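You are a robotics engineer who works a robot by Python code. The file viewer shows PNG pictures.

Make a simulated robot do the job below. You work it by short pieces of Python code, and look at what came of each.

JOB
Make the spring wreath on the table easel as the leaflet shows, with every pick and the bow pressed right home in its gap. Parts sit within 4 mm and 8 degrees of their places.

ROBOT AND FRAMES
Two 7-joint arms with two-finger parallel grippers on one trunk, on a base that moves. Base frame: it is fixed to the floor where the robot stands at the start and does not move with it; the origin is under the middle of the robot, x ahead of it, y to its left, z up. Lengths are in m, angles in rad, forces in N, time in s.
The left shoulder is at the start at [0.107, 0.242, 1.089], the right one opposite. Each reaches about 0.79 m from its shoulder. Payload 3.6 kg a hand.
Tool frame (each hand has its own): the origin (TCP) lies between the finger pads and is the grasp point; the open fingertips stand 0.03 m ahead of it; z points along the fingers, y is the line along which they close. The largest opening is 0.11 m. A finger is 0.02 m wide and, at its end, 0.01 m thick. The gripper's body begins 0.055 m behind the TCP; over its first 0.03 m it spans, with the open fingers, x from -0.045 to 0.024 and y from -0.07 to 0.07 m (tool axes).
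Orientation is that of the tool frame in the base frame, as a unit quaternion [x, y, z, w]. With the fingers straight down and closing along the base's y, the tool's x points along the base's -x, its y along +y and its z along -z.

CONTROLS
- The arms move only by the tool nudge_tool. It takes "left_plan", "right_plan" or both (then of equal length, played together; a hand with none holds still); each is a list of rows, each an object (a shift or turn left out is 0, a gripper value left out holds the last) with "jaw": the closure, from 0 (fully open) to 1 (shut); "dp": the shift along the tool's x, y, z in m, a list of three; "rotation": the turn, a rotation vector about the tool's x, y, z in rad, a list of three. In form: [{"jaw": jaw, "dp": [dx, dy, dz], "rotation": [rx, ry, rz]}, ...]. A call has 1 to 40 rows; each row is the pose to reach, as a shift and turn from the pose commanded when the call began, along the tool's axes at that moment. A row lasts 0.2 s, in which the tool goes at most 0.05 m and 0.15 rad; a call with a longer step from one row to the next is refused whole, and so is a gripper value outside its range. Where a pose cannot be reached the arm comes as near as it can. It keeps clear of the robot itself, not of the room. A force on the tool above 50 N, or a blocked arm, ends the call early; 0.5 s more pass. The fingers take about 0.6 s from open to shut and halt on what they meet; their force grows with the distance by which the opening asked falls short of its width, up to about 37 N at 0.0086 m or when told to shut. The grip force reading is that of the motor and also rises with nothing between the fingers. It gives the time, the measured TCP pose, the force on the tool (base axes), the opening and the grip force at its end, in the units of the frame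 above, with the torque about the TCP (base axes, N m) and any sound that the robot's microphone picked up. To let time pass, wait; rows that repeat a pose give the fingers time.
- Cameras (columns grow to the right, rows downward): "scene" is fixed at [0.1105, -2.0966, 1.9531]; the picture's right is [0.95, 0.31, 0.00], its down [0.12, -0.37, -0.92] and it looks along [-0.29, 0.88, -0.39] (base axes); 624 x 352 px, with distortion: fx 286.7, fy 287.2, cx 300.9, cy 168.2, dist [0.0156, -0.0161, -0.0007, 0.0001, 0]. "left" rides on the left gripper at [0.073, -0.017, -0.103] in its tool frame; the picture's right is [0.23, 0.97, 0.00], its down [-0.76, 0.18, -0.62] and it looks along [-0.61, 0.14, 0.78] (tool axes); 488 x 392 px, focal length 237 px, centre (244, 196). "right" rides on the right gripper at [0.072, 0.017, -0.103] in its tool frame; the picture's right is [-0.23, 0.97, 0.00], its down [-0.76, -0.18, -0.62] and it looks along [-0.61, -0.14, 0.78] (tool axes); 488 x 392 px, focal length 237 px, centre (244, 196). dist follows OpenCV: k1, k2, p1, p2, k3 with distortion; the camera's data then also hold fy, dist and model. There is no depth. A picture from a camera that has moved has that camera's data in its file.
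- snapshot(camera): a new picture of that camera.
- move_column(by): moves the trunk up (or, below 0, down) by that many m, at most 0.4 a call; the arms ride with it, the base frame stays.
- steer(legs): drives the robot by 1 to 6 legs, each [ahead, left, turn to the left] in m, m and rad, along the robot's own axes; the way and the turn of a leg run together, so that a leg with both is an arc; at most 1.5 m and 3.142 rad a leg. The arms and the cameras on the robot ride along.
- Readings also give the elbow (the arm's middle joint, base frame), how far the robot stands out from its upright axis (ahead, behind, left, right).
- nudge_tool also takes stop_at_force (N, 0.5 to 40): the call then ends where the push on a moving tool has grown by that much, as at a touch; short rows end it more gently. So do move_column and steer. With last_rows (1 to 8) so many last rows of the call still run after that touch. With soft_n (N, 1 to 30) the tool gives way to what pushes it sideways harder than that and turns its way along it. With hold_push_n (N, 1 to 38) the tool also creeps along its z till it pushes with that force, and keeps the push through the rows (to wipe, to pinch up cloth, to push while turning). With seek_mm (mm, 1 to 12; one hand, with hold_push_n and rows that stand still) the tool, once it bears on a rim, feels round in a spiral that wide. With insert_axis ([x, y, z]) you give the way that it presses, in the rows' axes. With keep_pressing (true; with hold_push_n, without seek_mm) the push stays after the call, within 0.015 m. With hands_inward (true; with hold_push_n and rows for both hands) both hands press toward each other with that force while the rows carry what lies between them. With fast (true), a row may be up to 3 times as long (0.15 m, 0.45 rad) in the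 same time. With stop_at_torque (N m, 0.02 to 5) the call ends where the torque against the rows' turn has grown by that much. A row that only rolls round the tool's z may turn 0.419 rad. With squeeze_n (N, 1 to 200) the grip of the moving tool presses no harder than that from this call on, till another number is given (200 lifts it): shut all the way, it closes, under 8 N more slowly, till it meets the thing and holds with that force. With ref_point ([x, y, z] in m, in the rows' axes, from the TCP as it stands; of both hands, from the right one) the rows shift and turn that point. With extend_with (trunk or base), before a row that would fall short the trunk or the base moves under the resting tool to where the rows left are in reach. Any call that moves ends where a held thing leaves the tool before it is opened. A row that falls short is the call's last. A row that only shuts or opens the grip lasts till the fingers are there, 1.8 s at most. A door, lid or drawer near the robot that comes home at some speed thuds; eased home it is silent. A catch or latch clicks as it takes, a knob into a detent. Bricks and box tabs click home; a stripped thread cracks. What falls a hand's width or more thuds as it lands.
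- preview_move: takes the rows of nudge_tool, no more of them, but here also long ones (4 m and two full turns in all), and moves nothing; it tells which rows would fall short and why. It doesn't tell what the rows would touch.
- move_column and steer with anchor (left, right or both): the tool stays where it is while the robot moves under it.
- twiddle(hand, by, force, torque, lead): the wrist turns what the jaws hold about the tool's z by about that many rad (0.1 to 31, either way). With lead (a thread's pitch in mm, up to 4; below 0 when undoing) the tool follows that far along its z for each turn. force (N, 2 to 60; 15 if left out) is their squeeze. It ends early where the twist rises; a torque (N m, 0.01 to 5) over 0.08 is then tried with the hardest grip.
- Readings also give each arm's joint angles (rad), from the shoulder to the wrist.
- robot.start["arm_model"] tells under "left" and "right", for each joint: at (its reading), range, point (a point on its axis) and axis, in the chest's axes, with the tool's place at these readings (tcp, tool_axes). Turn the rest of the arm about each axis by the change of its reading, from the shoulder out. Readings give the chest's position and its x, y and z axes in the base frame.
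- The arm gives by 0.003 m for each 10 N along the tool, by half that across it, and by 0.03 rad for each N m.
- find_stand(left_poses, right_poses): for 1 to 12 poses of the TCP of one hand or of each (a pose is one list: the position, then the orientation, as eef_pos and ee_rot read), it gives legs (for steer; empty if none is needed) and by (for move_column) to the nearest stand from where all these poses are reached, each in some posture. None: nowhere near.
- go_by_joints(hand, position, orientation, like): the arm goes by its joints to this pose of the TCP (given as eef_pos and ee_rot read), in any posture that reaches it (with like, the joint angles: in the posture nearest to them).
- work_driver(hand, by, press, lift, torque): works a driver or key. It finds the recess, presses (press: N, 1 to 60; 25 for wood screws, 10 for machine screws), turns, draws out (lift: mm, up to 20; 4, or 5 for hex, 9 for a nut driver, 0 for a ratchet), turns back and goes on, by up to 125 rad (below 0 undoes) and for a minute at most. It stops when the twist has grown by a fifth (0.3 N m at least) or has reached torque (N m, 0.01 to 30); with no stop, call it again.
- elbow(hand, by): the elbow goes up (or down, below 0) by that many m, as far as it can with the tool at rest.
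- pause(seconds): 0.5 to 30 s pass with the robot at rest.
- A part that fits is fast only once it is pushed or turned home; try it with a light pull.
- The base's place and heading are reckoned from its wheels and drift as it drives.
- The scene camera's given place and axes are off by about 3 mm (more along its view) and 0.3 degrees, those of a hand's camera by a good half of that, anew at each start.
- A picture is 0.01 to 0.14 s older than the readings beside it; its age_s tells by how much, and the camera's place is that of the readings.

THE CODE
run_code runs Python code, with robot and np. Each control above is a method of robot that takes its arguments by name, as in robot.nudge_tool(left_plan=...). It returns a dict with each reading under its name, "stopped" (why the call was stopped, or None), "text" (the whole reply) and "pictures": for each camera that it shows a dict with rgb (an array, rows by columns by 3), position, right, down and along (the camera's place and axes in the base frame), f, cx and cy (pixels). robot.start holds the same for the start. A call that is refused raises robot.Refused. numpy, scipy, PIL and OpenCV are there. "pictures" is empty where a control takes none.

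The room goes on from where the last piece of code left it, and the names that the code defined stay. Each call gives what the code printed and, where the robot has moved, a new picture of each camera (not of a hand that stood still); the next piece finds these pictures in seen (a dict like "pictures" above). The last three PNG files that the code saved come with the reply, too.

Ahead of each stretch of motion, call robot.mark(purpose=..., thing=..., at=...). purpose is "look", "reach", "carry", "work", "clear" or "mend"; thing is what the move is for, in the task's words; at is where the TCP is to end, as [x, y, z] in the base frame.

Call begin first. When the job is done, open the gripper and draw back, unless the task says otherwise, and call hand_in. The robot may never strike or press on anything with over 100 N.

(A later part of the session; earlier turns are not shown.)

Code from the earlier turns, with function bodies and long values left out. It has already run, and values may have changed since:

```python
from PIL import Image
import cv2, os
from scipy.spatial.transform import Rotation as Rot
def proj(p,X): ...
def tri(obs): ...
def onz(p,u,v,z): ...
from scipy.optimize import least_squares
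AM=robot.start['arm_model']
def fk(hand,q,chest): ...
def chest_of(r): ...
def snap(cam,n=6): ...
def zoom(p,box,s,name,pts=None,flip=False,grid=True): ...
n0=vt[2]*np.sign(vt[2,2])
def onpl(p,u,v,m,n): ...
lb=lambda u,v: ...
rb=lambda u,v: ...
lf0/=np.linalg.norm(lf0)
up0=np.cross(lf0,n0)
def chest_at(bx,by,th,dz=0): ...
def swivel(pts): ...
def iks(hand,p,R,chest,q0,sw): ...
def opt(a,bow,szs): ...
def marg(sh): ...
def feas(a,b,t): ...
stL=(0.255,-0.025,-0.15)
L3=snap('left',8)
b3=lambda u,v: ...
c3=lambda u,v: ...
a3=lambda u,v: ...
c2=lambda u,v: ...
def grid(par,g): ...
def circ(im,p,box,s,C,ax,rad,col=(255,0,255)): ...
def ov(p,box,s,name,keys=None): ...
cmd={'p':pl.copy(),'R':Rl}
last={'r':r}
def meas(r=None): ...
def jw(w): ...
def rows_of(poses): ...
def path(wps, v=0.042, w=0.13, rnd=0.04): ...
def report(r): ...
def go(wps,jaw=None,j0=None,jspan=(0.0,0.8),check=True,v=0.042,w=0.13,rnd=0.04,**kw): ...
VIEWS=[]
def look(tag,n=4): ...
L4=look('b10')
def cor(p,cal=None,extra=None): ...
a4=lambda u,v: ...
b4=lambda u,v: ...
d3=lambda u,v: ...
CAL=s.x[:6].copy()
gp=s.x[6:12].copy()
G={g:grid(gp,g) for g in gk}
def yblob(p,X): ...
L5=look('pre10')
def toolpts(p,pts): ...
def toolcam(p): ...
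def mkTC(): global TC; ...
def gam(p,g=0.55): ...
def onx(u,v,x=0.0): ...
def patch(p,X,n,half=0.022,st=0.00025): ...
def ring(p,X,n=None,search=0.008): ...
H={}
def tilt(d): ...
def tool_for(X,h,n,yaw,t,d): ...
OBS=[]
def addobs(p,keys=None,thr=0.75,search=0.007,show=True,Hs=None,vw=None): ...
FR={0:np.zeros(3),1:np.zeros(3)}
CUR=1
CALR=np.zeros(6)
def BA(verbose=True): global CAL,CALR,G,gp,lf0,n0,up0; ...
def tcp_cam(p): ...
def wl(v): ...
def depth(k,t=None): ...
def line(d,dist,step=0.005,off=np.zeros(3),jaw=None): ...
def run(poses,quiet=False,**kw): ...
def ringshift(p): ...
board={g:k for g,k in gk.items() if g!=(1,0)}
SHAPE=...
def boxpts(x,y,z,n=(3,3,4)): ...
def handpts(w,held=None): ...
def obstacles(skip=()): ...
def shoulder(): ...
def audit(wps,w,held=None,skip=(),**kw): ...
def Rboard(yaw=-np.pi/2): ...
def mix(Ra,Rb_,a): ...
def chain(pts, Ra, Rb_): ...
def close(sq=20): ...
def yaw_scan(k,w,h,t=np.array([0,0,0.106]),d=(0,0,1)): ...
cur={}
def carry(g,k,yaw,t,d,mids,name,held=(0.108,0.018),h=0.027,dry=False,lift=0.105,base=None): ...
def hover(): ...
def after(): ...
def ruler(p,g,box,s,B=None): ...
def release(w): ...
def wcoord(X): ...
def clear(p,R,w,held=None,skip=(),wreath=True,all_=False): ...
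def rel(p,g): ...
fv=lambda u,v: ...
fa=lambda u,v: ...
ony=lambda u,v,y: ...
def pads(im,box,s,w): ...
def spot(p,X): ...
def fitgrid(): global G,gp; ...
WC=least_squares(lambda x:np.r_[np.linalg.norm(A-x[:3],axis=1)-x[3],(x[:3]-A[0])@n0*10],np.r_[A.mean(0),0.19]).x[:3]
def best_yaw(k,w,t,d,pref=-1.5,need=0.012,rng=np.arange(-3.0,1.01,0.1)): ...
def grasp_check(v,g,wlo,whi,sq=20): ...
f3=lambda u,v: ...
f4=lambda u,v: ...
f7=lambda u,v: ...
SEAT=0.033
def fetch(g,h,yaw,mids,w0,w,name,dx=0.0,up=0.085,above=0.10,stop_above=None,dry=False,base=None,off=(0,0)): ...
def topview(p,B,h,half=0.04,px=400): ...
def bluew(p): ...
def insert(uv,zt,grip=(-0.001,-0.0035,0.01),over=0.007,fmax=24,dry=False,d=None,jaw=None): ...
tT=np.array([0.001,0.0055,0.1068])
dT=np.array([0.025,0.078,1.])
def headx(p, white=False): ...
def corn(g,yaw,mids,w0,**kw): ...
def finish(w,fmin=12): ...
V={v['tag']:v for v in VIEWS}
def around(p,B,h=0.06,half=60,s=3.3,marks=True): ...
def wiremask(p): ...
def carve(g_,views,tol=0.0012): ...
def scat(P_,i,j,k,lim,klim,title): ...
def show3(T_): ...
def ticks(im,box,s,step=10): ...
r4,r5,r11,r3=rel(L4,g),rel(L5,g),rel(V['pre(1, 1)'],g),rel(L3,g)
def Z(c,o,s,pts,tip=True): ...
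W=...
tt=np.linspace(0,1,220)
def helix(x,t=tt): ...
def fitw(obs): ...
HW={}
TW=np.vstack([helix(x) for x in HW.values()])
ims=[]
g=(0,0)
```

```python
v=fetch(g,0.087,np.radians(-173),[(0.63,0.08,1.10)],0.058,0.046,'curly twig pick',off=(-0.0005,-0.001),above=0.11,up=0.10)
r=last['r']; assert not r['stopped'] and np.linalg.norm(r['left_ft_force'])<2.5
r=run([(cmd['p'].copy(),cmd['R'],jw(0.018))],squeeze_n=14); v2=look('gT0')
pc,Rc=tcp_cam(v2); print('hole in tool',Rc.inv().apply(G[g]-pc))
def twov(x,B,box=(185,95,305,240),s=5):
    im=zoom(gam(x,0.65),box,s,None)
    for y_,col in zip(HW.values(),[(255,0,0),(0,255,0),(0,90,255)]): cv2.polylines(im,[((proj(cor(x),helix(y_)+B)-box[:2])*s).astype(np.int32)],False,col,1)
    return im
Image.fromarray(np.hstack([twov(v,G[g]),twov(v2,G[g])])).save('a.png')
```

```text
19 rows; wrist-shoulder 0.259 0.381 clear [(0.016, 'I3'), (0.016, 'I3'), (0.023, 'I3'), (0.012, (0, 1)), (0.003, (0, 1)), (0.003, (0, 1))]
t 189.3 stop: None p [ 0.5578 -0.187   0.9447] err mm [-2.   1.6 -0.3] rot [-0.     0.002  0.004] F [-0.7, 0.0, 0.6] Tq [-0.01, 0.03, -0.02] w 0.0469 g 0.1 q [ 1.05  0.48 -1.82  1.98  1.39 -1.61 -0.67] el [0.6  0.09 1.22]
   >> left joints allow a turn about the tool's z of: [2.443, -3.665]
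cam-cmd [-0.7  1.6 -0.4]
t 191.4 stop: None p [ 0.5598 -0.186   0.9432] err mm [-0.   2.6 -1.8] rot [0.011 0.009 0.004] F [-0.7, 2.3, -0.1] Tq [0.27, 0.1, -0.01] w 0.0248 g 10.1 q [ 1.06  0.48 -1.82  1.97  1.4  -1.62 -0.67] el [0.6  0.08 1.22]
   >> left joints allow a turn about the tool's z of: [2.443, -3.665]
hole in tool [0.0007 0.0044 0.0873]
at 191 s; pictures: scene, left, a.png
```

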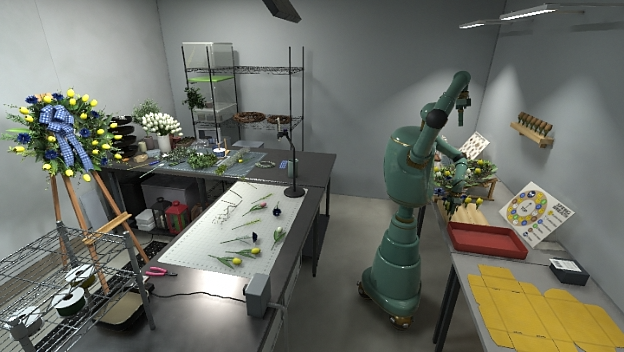

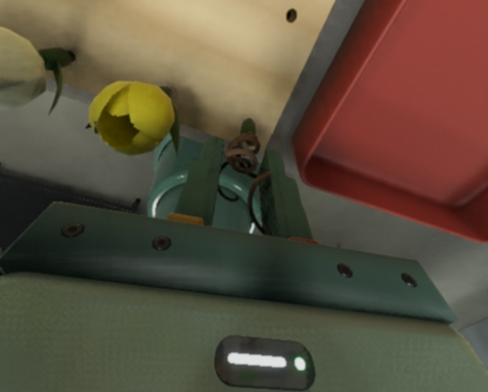

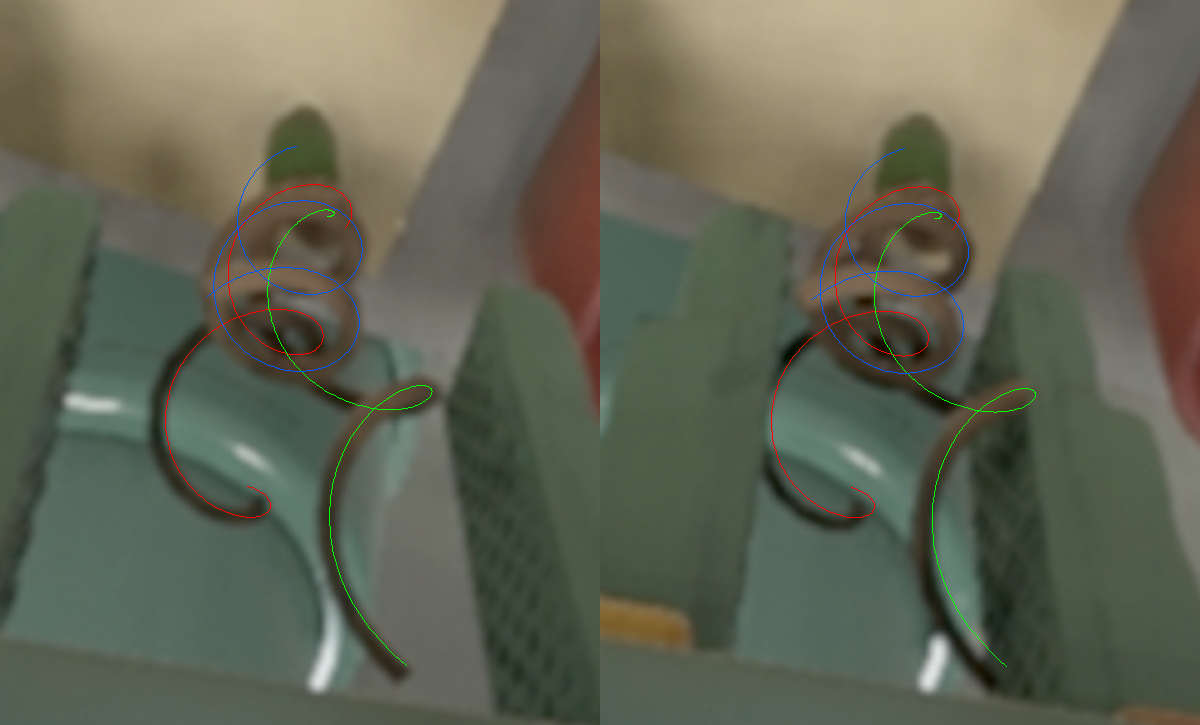

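```python
robot.mark(purpose='carry',thing='curly twig pick',at=(H['O3']+0.082*n0).tolist())
r=go([(cmd['p']+[0,-0.002,0.05],cmd['R']),(cmd['p']+[0.01,-0.002,0.13],cmd['R'])],v=0.03)
v3=look('upT0')
Image.fromarray(np.hstack([zoom(gam(x,0.65),(185,85,305,240),5,None) for x in (v2,v3)])).save('a.png')
```

```text
t 192.8 stop: stopped in row 5 (left hand): the held thing left the tool; the commanded pose is now the measured one p [ 0.5599 -0.1888  1.0051] err mm [-4.1  0.8  0.4] rot [-0.004 -0.002 -0.002] F [-0.2, -0.5, 0.1] Tq [0.03, 0.05, 0.0] w 0.0183 g 0.0 q [ 1.19  0.5  -1.79  2.12  1.56 -1.71 -0.56] el [0.61 0.09 1.25]
   >> left joints allow a turn about the tool's z of: [2.443, -3.491]
   >> stopped in row 5 (left hand): the held thing left the tool; the commanded pose is now the measured one
at 193 s; pictures: scene, left, a.png
```

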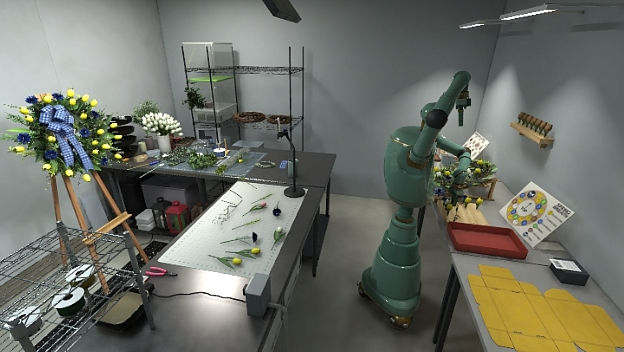

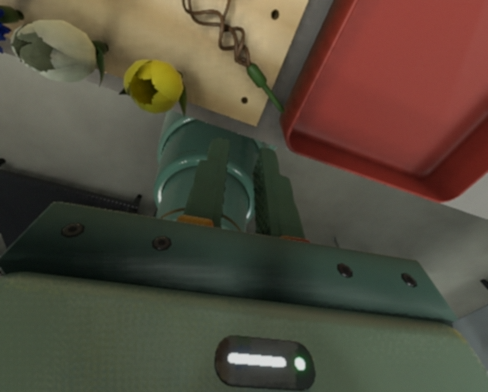

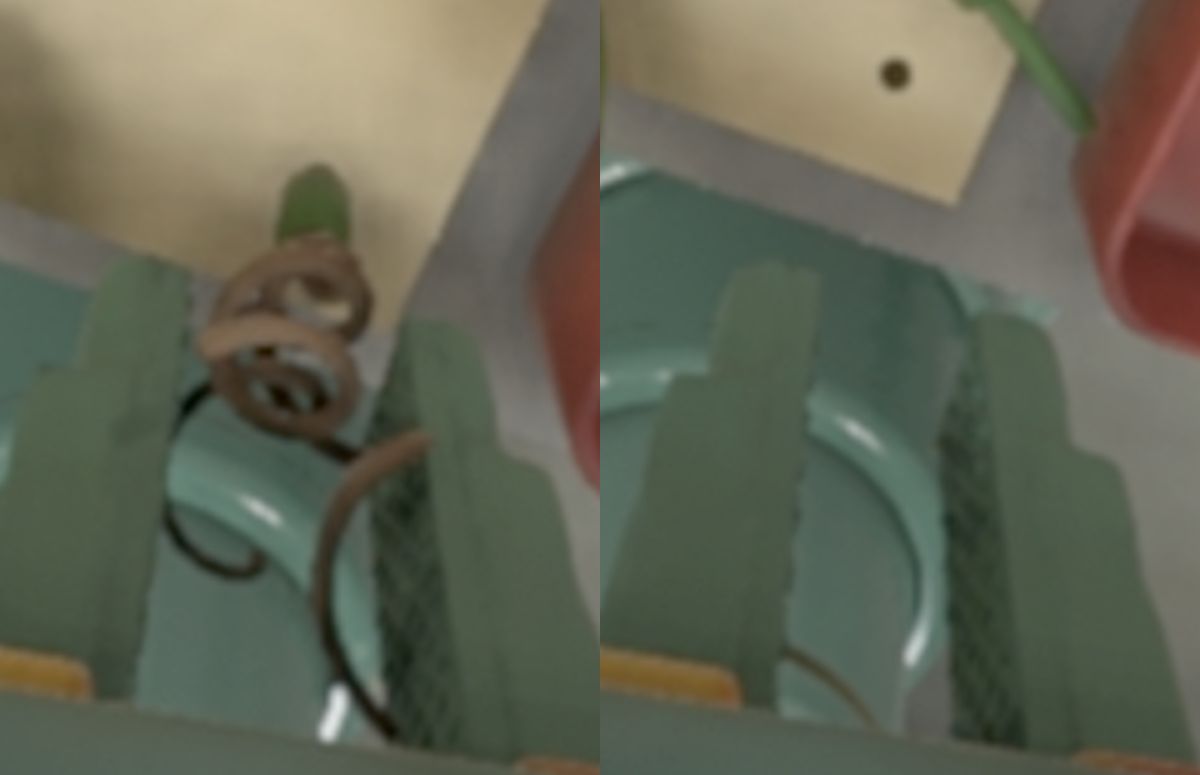

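```python
print(last['r']['text'][-400:])
cmd['p']=meas()[0].copy()
board.pop((0,0),None)
v3=look('lyingT',8); c=cor(v3)
zoom(gam(c,0.65),(170,0,310,135),8,'a.png',pts={str(k):G[k] for k in [(0,0),(1,0),(1,1)]})
for nm,uv in [('tip',(283,112)),('wrap lo',(263,86)),('wrap hi',(250,66)),('wires',(205,15))]: print(nm,onz(c,*uv,0.862),onz(c,*uv,0.875))
S2=snap('scene',12); R4=snap('right',8)
a=zoom(S2,(435,190,485,240),11,None); b=zoom(gam(R4,0.8),(300,0,370,50),11,None); Image.fromarray(np.hstack([a,b])).save('b.png')
```

```text
the tool's z of: [2.443, -3.491]
trunk travel left (down, up): [-0.487, 0.276]
robot x, y, heading: [0.2719, -0.2256, -0.152]
stands out: [0.37, 0.309, 0.429, 0.466]
chest position: [0.2835, -0.2305, 1.3726]
chest axes: [[0.9883, -0.149, -0.0325], [0.149, 0.9888, 0.0], [0.0322, -0.0048, 0.9995]]
stopped in row 5 (left hand): the held thing left the tool; the commanded pose is now the measured one
tip [ 0.569  -0.2304  0.862 ] [ 0.5721 -0.2265  0.875 ]
wrap lo [ 0.5828 -0.1995  0.862 ] [ 0.5853 -0.1973  0.875 ]
wrap hi [ 0.5932 -0.1804  0.862 ] [ 0.5951 -0.1792  0.875 ]
wires [ 0.6117 -0.1298  0.862 ] [ 0.6127 -0.1313  0.875 ]
at 193 s; pictures: a.png, b.png
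```

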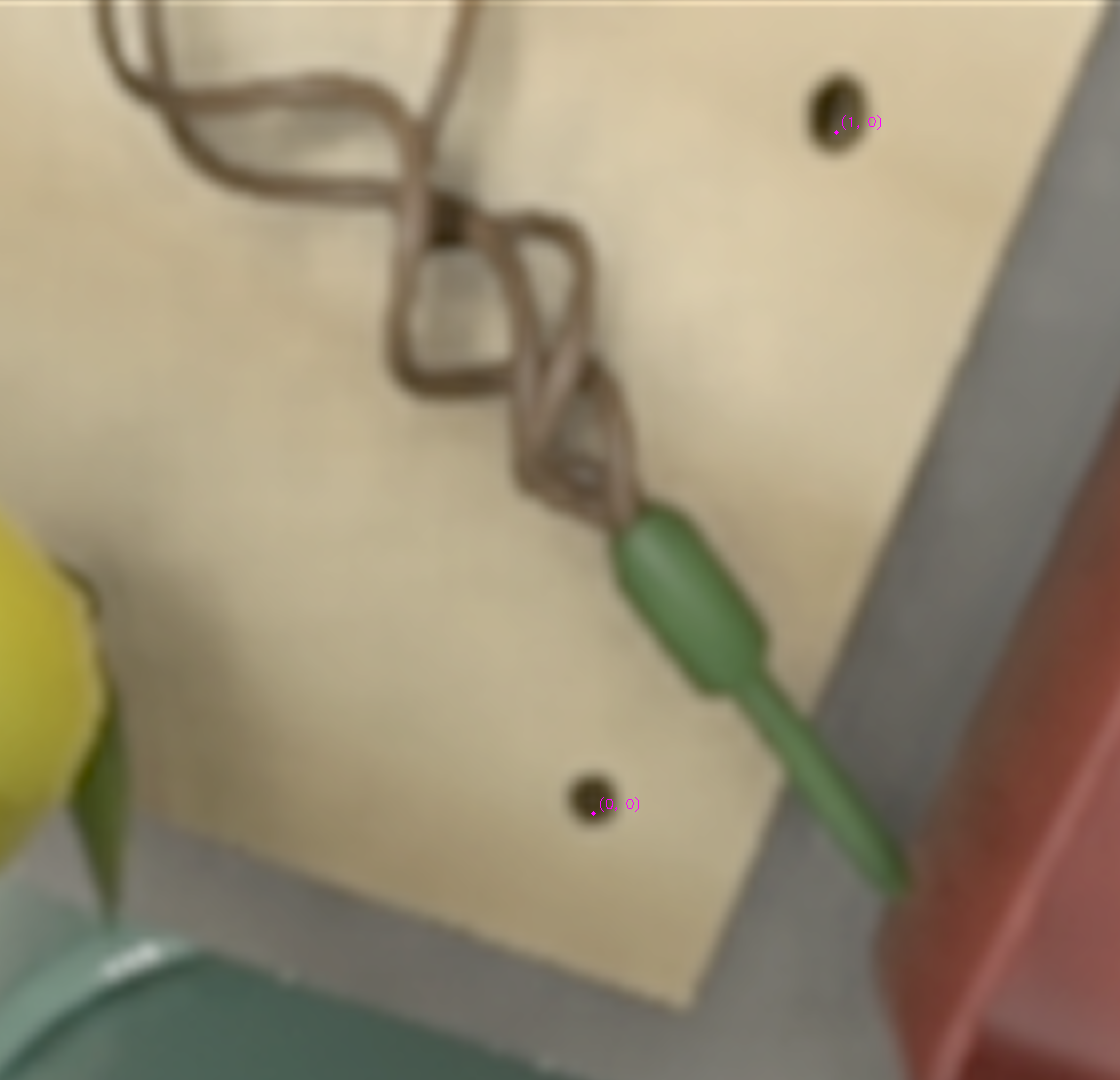

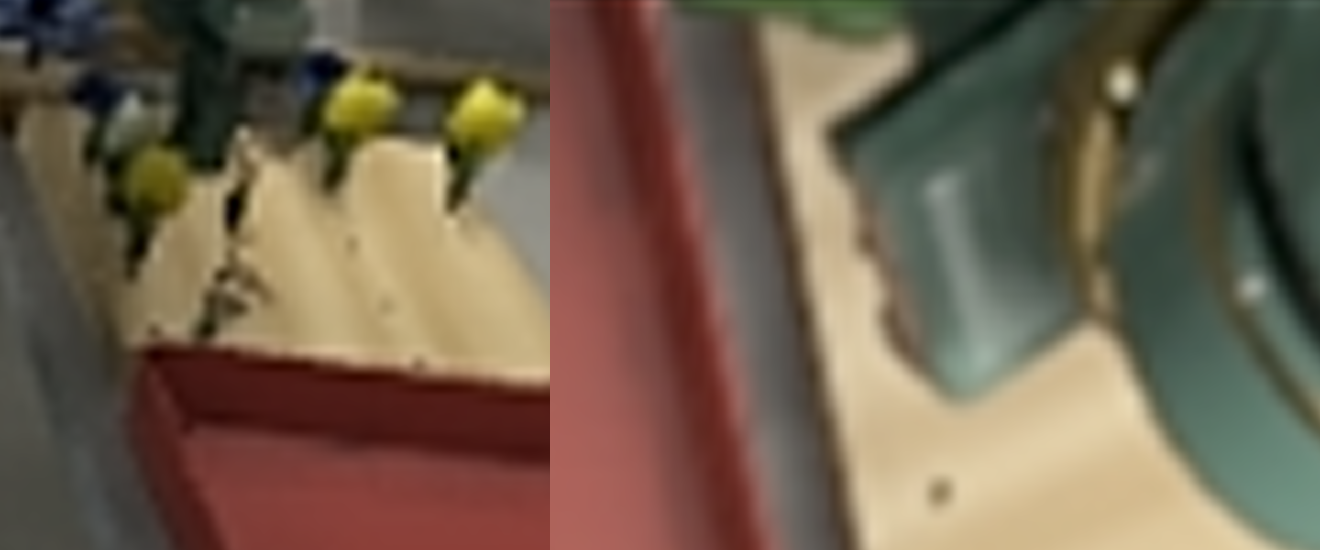

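```python
def side_pose(B,nrm,u,al,hg,zg=0.024,cam=1):
    z=-(np.cos(al)*u+np.sin(al)*nrm); x=cam*(np.cos(al)*nrm-np.sin(al)*u); R=Rot.from_matrix(np.array([x,np.cross(z,x),z]).T)
    return B+hg*nrm-zg*z,R
def ikbest(p,R,ch,sws=(0.3,0.6,0.9,1.2,1.5,1.8,2.1),br=-1):
    rg=np.array(AM['left']['range']); out=[]
    for sw in sws:
        for qi in ([0.9,0.7,-1.3,1.7,1.4,-1.6,0.],[1.3,1.9,-1.9,1.8,1.7,-0.9,0.],[0.5,0.8,-0.8,1.8,-0.5,-1.4,0.]):
            q,e,mg=iks('left',p,R,ch,np.array(qi),sw)
            if e<1e-3 and q[3]>0 and q[5]*br>0: out.append((round(float(np.min(np.minimum(q-rg[:,0],rg[:,1]-q))),2),sw,np.round(q,1).tolist()))
    out.sort(reverse=True); return out[:1]
chR=chest_of(last['r']); chL=chest_at(*stL)
def udir(deg): return np.cos(np.radians(deg))*up0+np.sin(np.radians(deg))*lf0
for nm,ch in (('R',chR),('L',chL)):
    for az in (-90,-110,-130):
        p,R=side_pose(H['O3'],n0,udir(az),np.radians(18),0.0185); print(nm,'O3',az,ikbest(p,R,ch),clear(p,R,0.024,all_=True))
    for az in (-60,-80,-100,-120,150):
        p,R=side_pose(H['O8'],n0,udir(az),np.radians(32),0.0185); print(nm,'O8',az,ikbest(p,R,ch),clear(p,R,0.024,all_=True))
```

```text
R O3 -90 [(0.62, 0.3, [0.1, 0.2, -0.0, 1.5, -0.3, -2.1, -0.4])] [(0.002, 'wreath'), (0.027, 'I2'), (0.029, (2, 4))]
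R O3 -110 [(0.8, 0.6, [-0.1, 0.4, -0.2, 1.7, -0.4, -1.9, -0.4])] [(0.002, 'wreath'), (0.027, 'I3'), (0.032, 'I2')]
R O3 -130 [(0.79, 1.2, [-0.1, 0.8, -0.6, 1.7, -0.3, -2.0, -0.2])] [(0.002, 'wreath'), (0.008, 'bowp'), (0.024, 'I3')]
R O8 -60 [] [(0.002, 'wreath'), (0.091, 'I5'), (0.109, 'O6')]
R O8 -80 [(0.69, 2.1, [0.7, 1.2, -1.3, 0.7, 0.9, -1.0, -0.4])] [(0.002, 'wreath'), (0.057, 'I5'), (0.083, 'O6')]
R O8 -100 [(0.91, 2.1, [0.1, 1.3, -0.8, 0.9, 0.3, -0.9, -0.3])] [(0.002, 'wreath'), (0.049, 'O6'), (0.055, 'I5')]
R O8 -120 [(0.9, 2.1, [-0.2, 1.2, -0.4, 0.9, -0.4, -0.7, -0.1])] [(0.002, 'wreath'), (0.052, 'O6'), (0.07, 'I5')]
R O8 150 [] [(0.002, 'wreath'), (0.098, 'O6'), (0.123, 'I5')]
L O3 -90 [(0.15, 2.1, [1.3, 0.2, -2.3, 1.2, 2.4, -2.7, 1.4])] [(0.002, 'wreath'), (0.027, 'I2'), (0.029, (2, 4))]
L O3 -110 [(0.28, 0.3, [0.2, 0.1, -0.6, 1.4, -0.1, -2.6, 0.0])] [(0.002, 'wreath'), (0.027, 'I3'), (0.032, 'I2')]
L O3 -130 [(0.61, 0.3, [0.1, 0.2, -0.7, 1.6, -0.6, -2.1, -0.4])] [(0.002, 'wreath'), (0.008, 'bowp'), (0.024, 'I3')]
L O8 -60 [(0.9, 1.8, [0.8, 1.2, -1.3, 1.3, 1.4, -2.0, 0.3])] [(0.002, 'wreath'), (0.091, 'I5'), (0.109, 'O6')]
L O8 -80 [(0.94, 1.8, [0.5, 1.3, -1.0, 1.5, 1.0, -1.9, 0.2])] [(0.002, 'wreath'), (0.057, 'I5'), (0.083, 'O6')]
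L O8 -100 [(0.85, 2.1, [0.7, 1.3, -1.5, 1.7, 0.7, -1.8, 0.3])] [(0.002, 'wreath'), (0.049, 'O6'), (0.055, 'I5')]
L O8 -120 [(0.81, 2.1, [-0.1, 1.3, -0.8, 1.7, 0.2, -1.6, 0.1])] [(0.002, 'wreath'), (0.052, 'O6'), (0.07, 'I5')]
L O8 150 [(0.66, 0.3, [0.0, 0.6, 1.2, 0.7, 2.2, -1.8, 1.7])] [(0.002, 'wreath'), (0.098, 'O6'), (0.123, 'I5')]
at 193 s; pictures: none, as the robot has not moved
```

```python
g=(0,1); Rg_=Rboard(); pg=G[g]+[0.001,0,0.080]
wps=[(cmd['p']+[0.003,0.02,0.035],mix(cmd['R'],Rg_,0.45)),(pg+[0,0,0.095],Rg_),(pg,Rg_)]
audit(wps,0.054,skip=(g,),rnd=0.02)
robot.mark(purpose='reach',thing='yellow tulip pick',at=pg.tolist())
go(wps,jaw=jw(0.054),j0=jw(0.018),jspan=(0.05,0.5),rnd=0.02)
v=look('pre(0, 1)'); pc,Rc=tcp_cam(v); print('cam-cmd',np.round((pc-cmd['p'])*1e3,1))
e=((pc-cmd['p'])+(meas()[0]-cmd['p']))/2
grasp_check(v,g,0.03,0.039)
y=best_yaw('O7',0.052,tT,dT,pref=-1.2,need=0.015)
carry(g,'O7',y,tT,dT,[(0.60,-0.03,1.13),(0.62,0.17,1.19),(0.56,0.40,1.17),0.09],'yellow tulip pick',lift=0.15,dry=True)
```

```text
16 rows; wrist-shoulder 0.295 0.351 clear []
t 196.7 stop: None p [ 0.5576 -0.1219  0.9383] err mm [ 1.6 -0.2  0.3] rot [ 0.004 -0.001  0.   ] F [-0.2, 0.3, 0.0] Tq [-0.02, -0.03, 0.02] w 0.0541 g 0.0 q [ 1.06  0.69 -1.87  2.09  1.3  -1.52  0.69] el [0.58 0.15 1.23]
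   >> left joints allow a turn about the tool's z of: [3.84, -2.443]
cam-cmd [1.6 1.3 1.5]
t 198.1 stop: None p [ 0.5578 -0.1196  0.9387] err mm [1.8 2.1 0.7] rot [ 0.004 -0.001  0.   ] F [0.1, 0.1, 0.6] Tq [0.02, 0.01, 0.03] w 0.0355 g 18.6 q [ 1.06  0.68 -1.87  2.09  1.3  -1.52  0.69] el [0.58 0.15 1.23]
   >> left joints allow a turn about the tool's z of: [3.84, -2.443]
grasp height 0.08061782470556383
yaw -1.2 clear 0.04
25 rows; wrist-shoulder 0.255 0.568 clear [(0.021, 'wreath')]
25 every row is in reach
at 198 s; pictures: scene, left, c.png
```

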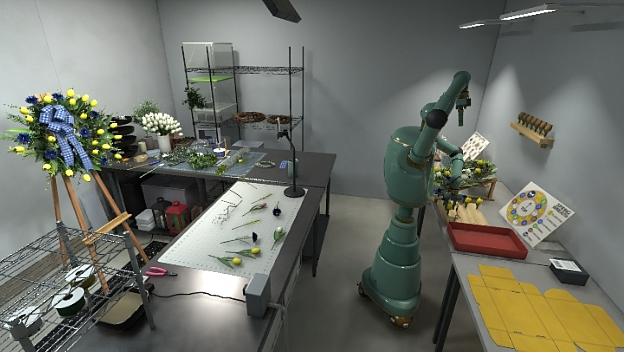

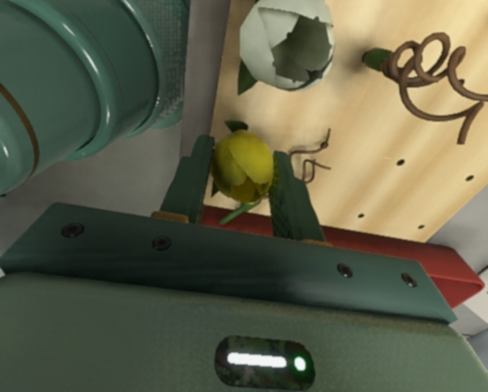

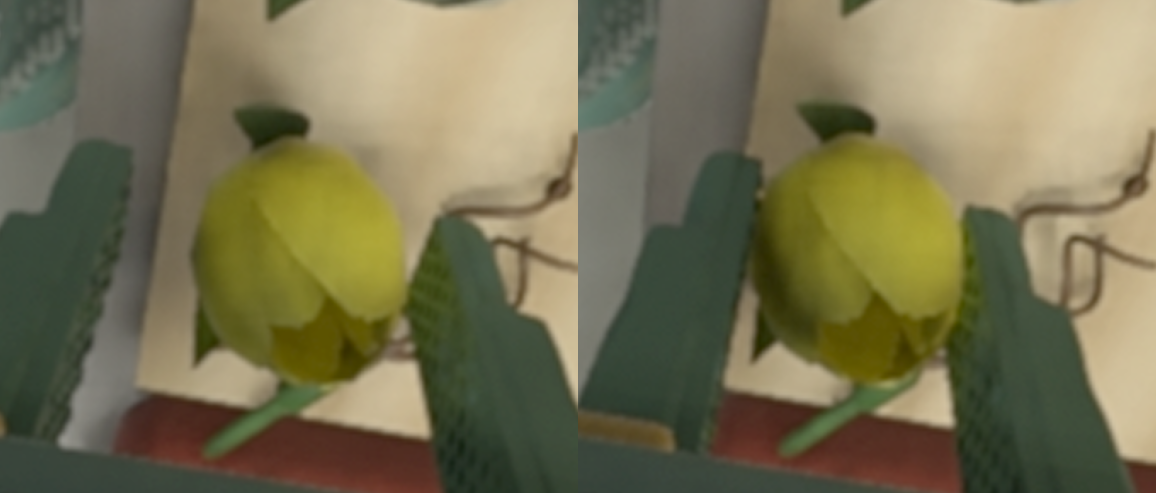

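```python
cmd['p']=cmd['p']+np.array([0.0015,0.001,0.0005])
carry(g,'O7',-1.2,np.array([-0.002,0.005,0.1072]),np.array([-0.06,0.07,1]),[(0.61,-0.03,1.13),(0.63,0.17,1.19),(0.56,0.40,1.17),0.09],'yellow tulip pick',lift=0.15)
```

```text
25 rows; wrist-shoulder 0.264 0.549 clear [(0.023, 'I3'), (0.022, 'wreath')]
t 203.5 stop: None p [0.5355 0.5339 1.0649] err mm [-0.6 -0.5  1.1] rot [ 0.003  0.002 -0.002] F [-0.4, 0.5, 0.0] Tq [-0.03, -0.03, -0.01] w 0.0333 g 18.3 q [ 2.17  2.06 -2.12  1.07  1.92 -1.34 -1.63] el [0.29 0.3  1.29]
   >> left joints allow a turn about the tool's z of: [1.396, -5.061]
ring seen minus model [0.5 0.8 0. ] 0.94 others {'O7': [0.5, 0.8], 'I7': [0.2, 1.0], 'I8': [0.0, 1.2], 'O9': [-0.5, 1.2], 'bow': [0.0, 0.5], 'O8': [1.0, 0.8]}
tip rel ring [ 0.2 -0.5 28.5] tip px [246.6337 116.4754]
at 203 s; pictures: scene, left, a.png
```

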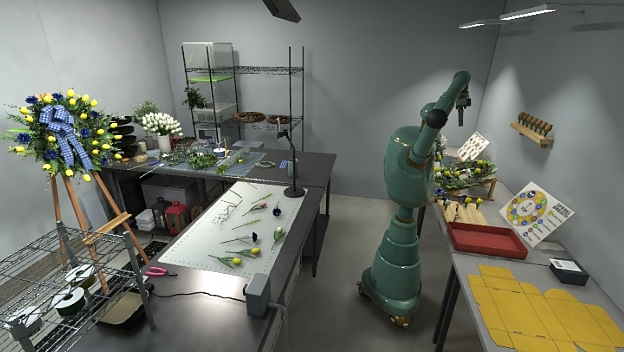

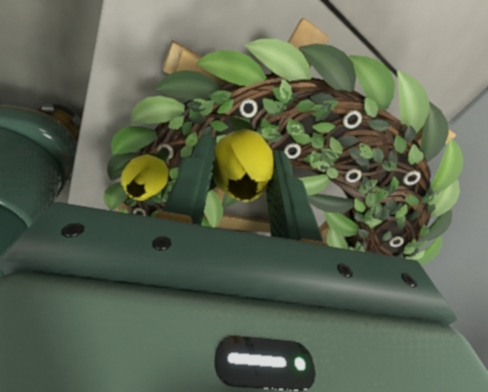

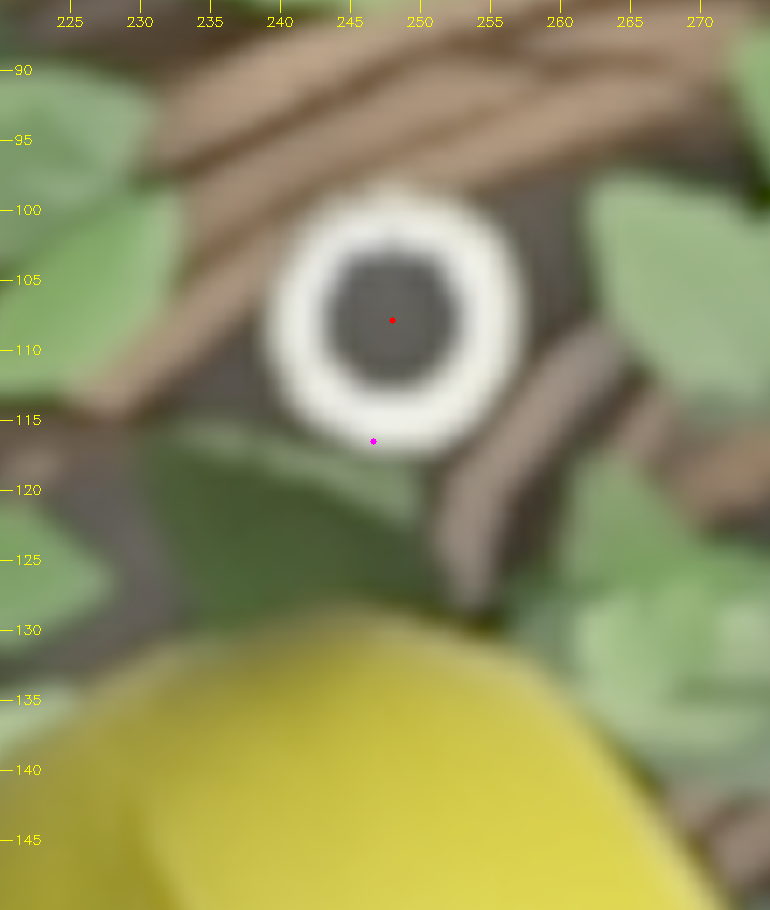

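```python
def enter(uv,zt,grip=None,d=None,dep=0.005,f=3.0):
    v=cur['v']; t=onpl(TC,uv[0],uv[1],np.array([0,0,zt]),np.array([0,0,1.])); d=(t-np.array(grip)) if d is None else np.array(d,float); d=d/np.linalg.norm(d)
    pc,Rc=tcp_cam(v); err=cur['ring']-(pc+Rc.apply(t)); tip0=cmd['p']+cmd['R'].apply(t); h=-err@n0
    a=cmd['R'].apply(d); ax=np.cross(a,-n0); dR=ax/np.linalg.norm(ax)*np.arcsin(np.linalg.norm(ax)); lat=err+h*n0; poses=[]
    print('tip',np.round(t*1e3,1),'dir',np.round(d,3),'err',wl(err),'turn',np.round(dR,3))
    for x in np.linspace(h,-dep,int(np.ceil((h+dep)/0.005))+1)[1:]:
        f_=np.clip((h-x)/(h-0.008),0,1); R=Rot.from_rotvec(dR*f_)*cmd['R']; poses.append((tip0+lat*f_-(h-x)*n0-R.apply(t),R,None))
    cur.update(t=t,d=d); robot.mark(purpose='work',thing=cur['name']+' into its gap',at=(poses[-1][0]-(SEAT-dep)*n0).tolist())
    r=run(poses,stop_at_force=f,quiet=True)
    if r['stopped']: cmd['p']=poses[-1][0]+n0*((meas(r)[0]-poses[-1][0])@n0)
    report(r); after(); return not r['stopped']
if enter((246.3,118.6),0.1072,grip=(0.0035,-0.001,0.01)):
    run(line(-n0,SEAT-0.005+0.0065),stop_at_force=24); after(); finish(0.052)
```

```text
tip [ -4.    5.2 107.2] dir [-0.076  0.063  0.995] err [ -0.8   2.3 -28.4] turn [ 0.016 -0.     0.007]
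t 205.4 stop: None p [0.5487 0.5351 1.0347] err mm [ 0.  -0.9  1.8] rot [0.004 0.004 0.001] F [-1.6, -0.1, -0.5] Tq [0.0, 0.12, -0.03] w 0.0333 g 17.4 q [ 2.28  2.02 -2.3   0.99  1.91 -1.23 -1.68] el [0.3  0.31 1.29]
   >> left joints allow a turn about the tool's z of: [1.222, -5.061]
depth mm 4.3 4.8 F [-1.7  0.1  0.2] rings {'I8': [-1.3, 1.2], 'O9': [-1.7, 1.2], 'O8': [0.0, 1.2]}
t 207.2 stop: None p [0.5603 0.5364 1.0079] err mm [-2.4 -0.9  6.5] rot [0.008 0.006 0.   ] F [-7.8, -1.0, 12.4] Tq [-0.03, 0.34, 0.02] w 0.0333 g 17.6 q [ 2.52  2.01 -2.49  0.86  1.86 -1.2  -1.74] el [0.33 0.3  1.27]
   >> left joints allow a turn about the tool's z of: [1.222, -4.712]
   >> heard: snap
depth mm 33.6 34.0 F [-2.1 -0.3 14.5] rings {'I8': [-1.0, 1.2], 'O9': [-1.3, 1.2], 'O8': [0.2, 1.0]}
t 208.3 stop: None p [0.5616 0.5353 1.0094] err mm [ 1.4 -1.7  2.4] rot [ 0.003 -0.003  0.001] F [0.8, 0.8, 0.5] Tq [0.01, -0.03, 0.0] w 0.0524 g 0.0 q [ 2.5   2.02 -2.46  0.88  1.86 -1.21 -1.73] el [0.33 0.3  1.27]
   >> left joints allow a turn about the tool's z of: [1.222, -4.712]
resync [ 1.9 -1.   2.4]
at 208 s; pictures: scene, left, b.png
```

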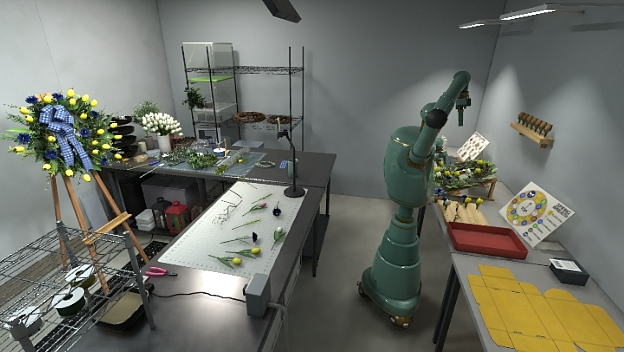

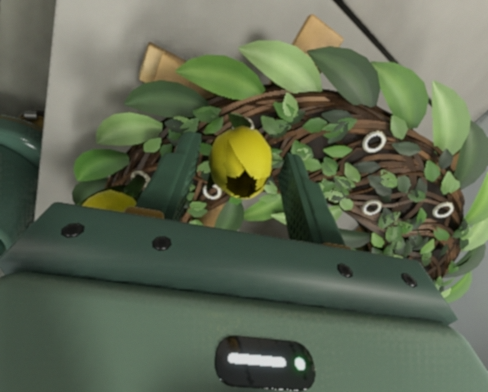

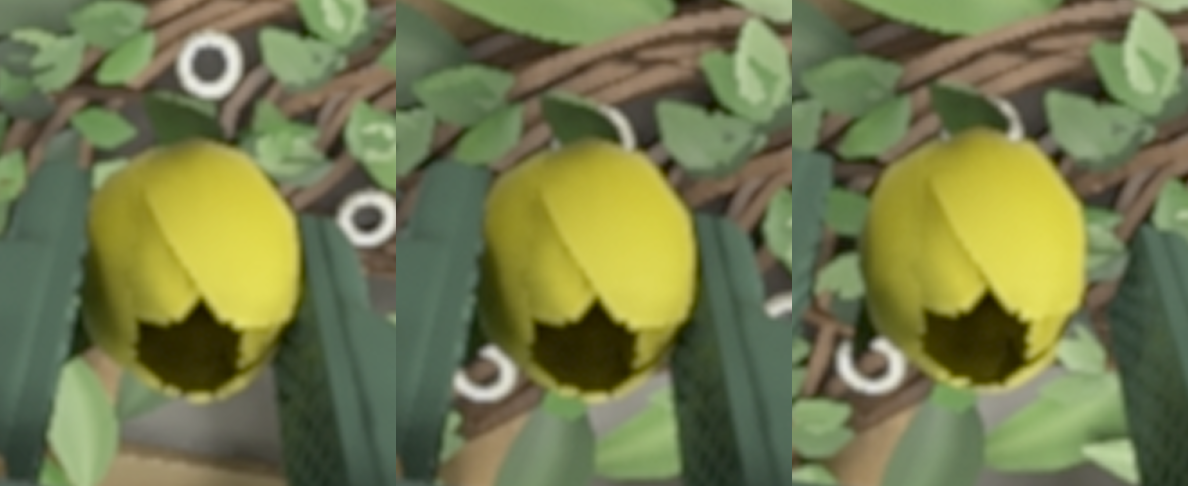

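```python
have=[id(p) for p,_,_ in OBS]; V={v['tag']:v for v in VIEWS}
for v in VIEWS:
    v['frame']=1; v['cam']='l'
    if v['tag'][0]=='h' and id(v) not in have or v['tag'] in ('rO7','rO1','rI0'): addobs(v,keys=[k for k in H if not (v['tag'][0]=='r' and k==v['tag'][1:])],thr=0.9,search=0.005,show=False)
emptied={(0,4):'b10',(1,0):'up10',(1,4):'hO5',(3,4):'hI5',(2,0):'hI0',(1,1):'hO1',(3,2):'hI1',(3,0):'hO2',(1,3):'hI2',(3,1):'hI3',(2,1):'hI4',(2,2):'hO4',(0,0):'upT0'}
tags=[v['tag'] for v in VIEWS]; SP=[]; tiles=[]
for i,v in enumerate(VIEWS):
    if not v['tag'].startswith(('pre','up1','lying','gT0')): continue
    c=cor(v)
    for g_,t0 in emptied.items():
        if tags.index(t0)>i: continue
        uv=proj(c,G[g_]); 
        if not(8<uv[0]<480 and 8<uv[1]<200) or (G[g_]-c['position'])@c['along']<0.05: continue
        im=patch(c,G[g_],np.array([0,0,1.]),half=0.008)[0].astype(float); edge=np.r_[im[0],im[-1],im[:,0],im[:,-1]]
        if edge.sum(1).std()/edge.sum(1).mean()>0.07 or edge[:,0].mean()<edge[:,1].mean()*1.05: continue
        X=spot(c,G[g_])
        if X is not None: SP.append((v,g_,proj(c,X))); print(v['tag'],g_,np.round((X-G[g_])*1e3,1)[:2],end='; ')
print(len(OBS),len(SP))
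```

```text
up10 (1, 0) [0.6 0.2]; pre14 (0, 4) [1.3 0.3]; pre(3, 0) (1, 0) [ 3.4 -0.8]; pre(3, 0) (2, 0) [ 2.7 -0.9]; pre(1, 3) (1, 4) [ 1.  -1.3]; pre(3, 1) (1, 0) [ 1.8 -0.9]; pre(3, 1) (1, 1) [ 1.8 -1. ]; pre(2, 1) (3, 2) [ 2.8 -1.4]; pre(2, 1) (3, 1) [ 2.6 -1.4]; pre(2, 2) (1, 0) [2.6 1.3]; pre(2, 2) (3, 4) [ 1.3 -1.6]; lyingT (1, 0) [1.4 0.7]; pre(0, 1) (3, 1) [ 2.5 -0.7]; pre(0, 1) (2, 1) [ 2.  -0.7]; 132 14
at 208 s; pictures: none, as the robot has not moved
```

```python
from scipy.sparse import lil_matrix
def BA2():
    global CAL,CALR,gp,G,n0,up0,lf0,WC
    ALL=[(p,('h',k),uv) for p,k,uv in OBS]+[(p,('g',k),uv) for p,k,uv in SP]
    vs=[]
    for p,_,_ in ALL:
        if not any(p is v for v in vs): vs.append(p)
    ks=list(H); gs=list(G); frs=[f for f in FR if f!=CUR]
    idx=lambda k: ks.index(k[1]) if k[0]=='h' else 20+gs.index(k[1])
    byv=[([idx(k) for p,k,uv in ALL if p is v],np.array([uv for p,k,uv in ALL if p is v])) for v in vs]
    nf=3*len(frs); N0=12+60+3+6+nf
    def f(x):
        cl,cr,Hx,pl_,gq,fr,ex=x[:6],x[6:12],x[12:72].reshape(20,3),x[72:75],x[75:81],x[81:N0].reshape(-1,3),x[N0:].reshape(-1,6)
        PX=np.vstack([Hx,[grid(gq,g) for g in gs]]); o=[]
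        for i,v in enumerate(vs):
            X=PX[byv[i][0]]
            if v.get('frame',CUR)!=CUR:
                t=fr[frs.index(v['frame'])]; X=Rot.from_euler('z',t[2]).apply(X-[0.7,0.4,0])+[0.7+t[0],0.4+t[1],0]
            o.append(((proj(cor(v,cl if v.get('cam','l')=='l' else cr,ex[i]),X)-byv[i][1])/0.2).ravel())
        n=np.array([pl_[0],pl_[1],1]); n/=np.linalg.norm(n)
        o+=[((Hx-[0.7,0.4,1.0])@n-pl_[2])/0.0005,cl[:3]/0.0017,cl[3:]/0.003,cr[:3]/0.0017,cr[3:]/0.003,(ex/[5e-4,5e-4,5e-4,1.5e-3,1.5e-3,1.5e-3]).ravel(),fr.ravel()/0.05,(gq[4:]-[0.075,0.068])/1e-4]
        return np.concatenate(o)
    x0=np.r_[CAL,CALR,np.array([H[k] for k in ks]).ravel(),n0[0]/n0[2],n0[1]/n0[2],(H['O3']-[0.7,0.4,1.0])@n0,gp,np.ravel([FR[f] for f in frs]),np.zeros(6*len(vs))]
    s=least_squares(f,x0,x_scale=1e-3,loss='soft_l1',f_scale=2,max_nfev=8); x=s.x.copy()
    sd=np.sqrt(np.diag(np.linalg.inv(s.jac.T@s.jac)))
    Ho=dict(H); CAL,CALR=x[:6],x[6:12]
    for k,X in zip(ks,x[12:72].reshape(20,3)): H[k]=X
    print('grid',x[75:81],'was',gp); gp=x[75:81]; G={g:grid(gp,g) for g in gs}
    for f_,t in zip(frs,x[81:N0].reshape(-1,3)): FR[f_]=t
    n0=np.array([x[72],x[73],1]); n0/=np.linalg.norm(n0); lf0=np.cross([0,0,1.],-n0); lf0/=np.linalg.norm(lf0); up0=np.cross(lf0,n0)
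    A=np.array([H[k] for k in H if k[0]=='O']); WC=least_squares(lambda x:np.r_[np.linalg.norm(A-x[:3],axis=1)-x[3],(x[:3]-A[0])@n0*10],np.r_[A.mean(0),0.19]).x[:3]
    e=s.fun[:2*len(ALL)]*0.2; ex=x[N0:].reshape(-1,6)
    print('views',len(vs),'rms',np.sqrt(np.mean(e**2)).round(3),'max',np.abs(e).max().round(2),'CAL',np.round(CAL*1e3,2),'sd',np.round(sd[:6]*1e3,2),'n',n0,'view noise',np.round(ex.std(0)*1e3,2),FR)
    print({k:wl(H[k]-Ho[k]).tolist() for k in ('O3','O8','O0','O6')},'sd O3',np.round(sd[12+3*ks.index('O3'):][:3]*1e3,2))
    for v,e_ in zip(vs,ex): v['ex']=e_
    mkTC(); print(TC['position'])
import time; t0=time.time(); BA2(); print(time.time()-t0)
```

```text
grid [0.5399 0.0809 0.8576 0.0806 0.0757 0.0679] was [0.5386 0.0816 0.858  0.0805 0.075  0.068 ]
views 33 rms 0.277 max 2.02 CAL [ 1.13  0.85 -1.22 -0.75  2.32 -0.83] sd [0.32 0.81 1.01 1.12 0.91 0.85] n [-0.4056 -0.0382  0.9132] view noise [0.3  0.32 0.27 0.13 0.14 0.06] {0: array([-0.0021,  0.0005,  0.0031]), 1: array([0., 0., 0.])}
{'O3': [0.1, -0.1, 0.2], 'O8': [0.4, 0.3, 0.1], 'O0': [0.2, -0.2, -0.2], 'O6': [-0.1, 0.0, -0.0]} sd O3 [0.54 0.3  1.19]
[ 0.0733 -0.0153 -0.1055]
3.367927312850952
at 208 s; pictures: none, as the robot has not moved
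```

```python
_ls=least_squares
def least_squares(*a,**k):
    if k.get('max_nfev')==8: k['max_nfev']=30; k['loss']='linear'; k.pop('f_scale'); k['x_scale']='jac'
    return _ls(*a,**k)
t0=time.time(); BA2(); print(time.time()-t0)
```

```text
grid [0.5407 0.0813 0.8567 0.0799 0.0751 0.068 ] was [0.5399 0.0809 0.8576 0.0806 0.0757 0.0679]
views 33 rms 0.081 max 0.31 CAL [ 2.09  0.22 -0.8  -1.71  0.45 -1.29] sd [0.29 0.75 0.94 1.02 0.81 0.77] n [-0.4056 -0.033   0.9135] view noise [0.29 0.29 0.34 0.65 0.83 0.62] {0: array([-0.0016,  0.0004,  0.0031]), 1: array([0., 0., 0.])}
{'O3': [0.4, -0.0, -0.6], 'O8': [1.4, 0.8, -2.2], 'O0': [0.9, 0.3, -1.3], 'O6': [0.5, 0.4, -1.3]} sd O3 [0.5  0.28 1.11]
[ 0.0737 -0.0144 -0.1048]
3.0853583812713623
at 208 s; pictures: none, as the robot has not moved
```

```python
def cx(p): return cor(p,extra=p.get('ex'))
V={v['tag']:v for v in VIEWS}
vl=V['lyingT']; vp=V['pre(0, 1)']
c=cx(vl)
for g_ in [(0,0),(1,0)]: print(g_,np.round((spot(c,G[g_])-G[g_])*1e3,1))
zoom(gam(cx(vp),0.7),(205,120,345,235),8,'a.png')
print(tri([(c,170+897/8,886/8),(cx(vp),160+210/3.4,90+451/3.4)]))
```

```text
(0, 0) [-0.1  0.2  0. ]
(1, 0) [0.3 0.3 0. ]
(array([ 0.5701, -0.23  ,  0.8606]), [array([ 0., -0.]), array([-0.1,  0. ])])
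at 208 s; pictures: a.png
```

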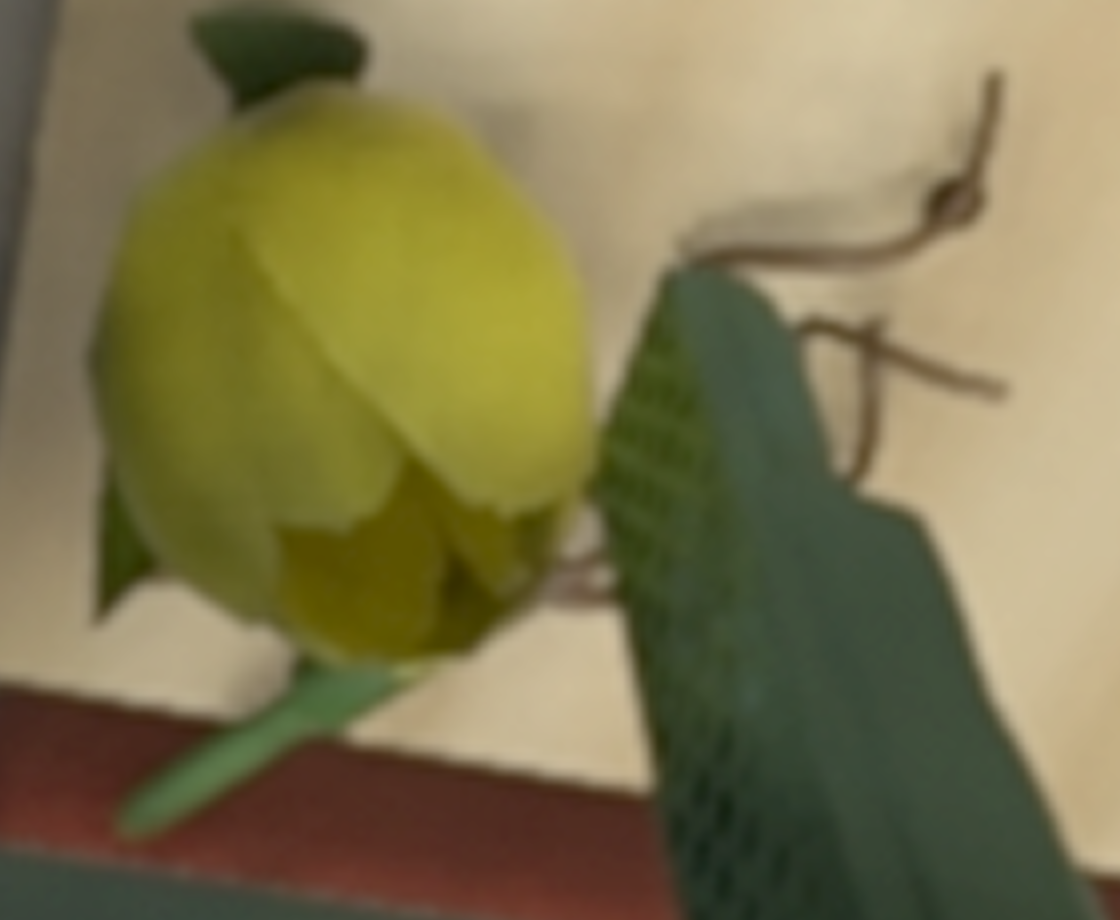

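```python
Xt=tri([(c,170+897/8,886/8),(cx(vp),205+132/8,120+824/8)])[0]; Xb,e=tri([(c,170+735/8,678/8),(cx(vp),205+312/8,120+708/8)]); print(Xt,Xb,e,np.linalg.norm(Xb-Xt))
a=(Xb-Xt)/np.linalg.norm(Xb-Xt); print('axis',a,np.degrees(np.arcsin(a[2])))
# wrap top: on its ray, in the upright plane through the axis
ah=np.array([a[0],a[1],0]); ah/=np.linalg.norm(ah)
for z in (0.864,0.866,0.868): X=onz(c,170+640/8,520/8,z); print(X,np.linalg.norm(X-Xb),(X-Xb)@np.cross([0,0,1],ah))
_hp=handpts
def handpts(w,held=None):
    P_=[_hp(w,held)]+[np.array([[0.045*np.cos(t)-0.005,0.045*np.sin(t),z] for t in np.arange(12)*np.pi/6 for z in (-0.10,-0.13,-0.16,-0.19,-0.22)])]
    return np.vstack(P_)
for al in (10,15):
  for az in (-70,-80,-90,-100,-110):
    p,R=side_pose(H['O3'],n0,udir(az),np.radians(al),0.0185); X=p+R.apply(handpts(0.03)); 
    print(al,az,clear(p,R,0.03,wreath=False,all_=True),clear(p+0.02*udir(az),R,0.03,all_=True)[0],ikbest(p,R,chR,sws=(0.3,0.6,0.9)))
```

```text
[ 0.57  -0.23   0.861] [ 0.585  -0.198   0.8668] [array([-0. , -0.1]), array([-0.1,  0. ])] 0.03586922211297438
axis [0.4189 0.8937 0.1609] 9.256242408599563
[ 0.5949 -0.1807  0.864 ] 0.020086971186089556 -0.0016440491176741281
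[ 0.5952 -0.1805  0.866 ] 0.020210276122071498 -0.001825241351933822
[ 0.5955 -0.1803  0.868 ] 0.02053430461239248 -0.002006433586193405
10 -70 [(0.02, (2, 4)), (0.022, 'I2'), (0.039, 'I3')] (0.003, 'wreath') [(0.22, 0.3, [0.4, 0.2, -0.1, 1.2, 0.1, -2.6, 0.1])]
10 -80 [(0.016, (2, 4)), (0.023, 'I2'), (0.035, (2, 3))] (0.003, 'wreath') [(0.45, 0.3, [0.3, 0.2, -0.1, 1.3, -0.2, -2.4, -0.1])]
10 -90 [(0.017, (2, 4)), (0.02, (2, 3)), (0.026, 'I2')] (0.003, 'wreath') [(0.61, 0.3, [0.2, 0.2, -0.1, 1.4, -0.4, -2.2, -0.3])]
10 -100 [(0.009, (1, 2)), (0.01, (2, 3)), (0.018, (2, 4))] (0.003, 'wreath') [(0.6, 0.6, [0.1, 0.4, -0.3, 1.5, -0.2, -2.3, -0.2])]
10 -110 [(0.009, (1, 2)), (0.012, (2, 3)), (0.019, (2, 4))] (-0.01, (1, 2)) [(0.79, 0.6, [-0.0, 0.4, -0.3, 1.5, -0.5, -2.0, -0.3])]
15 -70 [(0.022, 'I2'), (0.027, (2, 4)), (0.037, 'O2')] (0.002, 'wreath') [(0.26, 0.3, [0.3, 0.2, -0.0, 1.3, 0.1, -2.6, 0.0])]
15 -80 [(0.022, (2, 4)), (0.023, 'I2'), (0.036, 'I3')] (0.002, 'wreath') [(0.49, 0.3, [0.2, 0.2, -0.1, 1.4, -0.1, -2.4, -0.2])]
15 -90 [(0.026, 'I2'), (0.026, (2, 4)), (0.031, (2, 3))] (0.002, 'wreath') [(0.62, 0.3, [0.1, 0.2, -0.1, 1.5, -0.4, -2.1, -0.4])]
15 -100 [(0.019, (1, 2)), (0.025, (2, 3)), (0.027, (2, 4))] (0.002, 'wreath') [(0.65, 0.6, [0.1, 0.4, -0.3, 1.6, -0.2, -2.2, -0.2])]
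15 -110 [(0.007, (1, 2)), (0.026, 'I3'), (0.027, (2, 3))] (0.001, (1, 2)) [(0.8, 0.6, [-0.1, 0.4, -0.2, 1.6, -0.5, -2.0, -0.4])]
at 208 s; pictures: none, as the robot has not moved
```

```python
ah=np.array([0.44,0.898,0]); ah/=np.linalg.norm(ah)
def Rlying(ah,beta):
    z=-np.cos(beta)*np.array([0,0,1.])-np.sin(beta)*ah; x=np.cos(beta)*ah-np.sin(beta)*np.array([0,0,1.]); return Rot.from_matrix(np.array([x,np.cross(z,x),z]).T)
RT=Rlying(ah,np.radians(8)); zT=RT.apply([0,0,1])
gpt=np.array([0.585,-0.198,0.865])+ah*0.018; phov=gpt-zT*(0.024+0.035)
wps=chain([cmd['p']+0.085*n0,np.array([0.57,0.36,1.15]),np.array([0.63,0.15,1.15]),phov-zT*0.13],cmd['R'],RT)+[(phov,RT)]
audit(wps,0.052,skip=('O7',),rnd=0.03)
robot.mark(purpose='mend',thing='fallen curly twig pick',at=(gpt-zT*0.024).tolist())
go(wps,jaw=jw(0.032),j0=jw(0.052),jspan=(0.3,0.6),rnd=0.03)
vh=look('preTl',6); pc,Rc=tcp_cam(vh); print('cam-cmd',np.round((pc-cmd['p'])*1e3,1))
zoom(gam(cor(vh),0.7),(180,60,310,215),7,'a.png',pts={'t':Xt,'b':Xb,'00':G[(0,0)],'10':G[(1,0)]})
```

```text
25 rows; wrist-shoulder 0.283 0.562 clear [(0.019, (1, 2))]
t 213.6 stop: None p [ 0.5953 -0.1732  0.9213] err mm [-1.2  1.3 -2.1] rot [ 0.004 -0.003  0.001] F [0.6, -0.2, 0.1] Tq [-0.03, -0.01, 0.0] w 0.0324 g 0.1 q [ 1.2   0.53 -2.    1.86  1.37 -1.16 -0.04] el [0.61 0.1  1.25]
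   >> left joints allow a turn about the tool's z of: [3.142, -3.142]
cam-cmd [-1.8  0.6 -2.3]
at 214 s; pictures: scene, left, a.png
```

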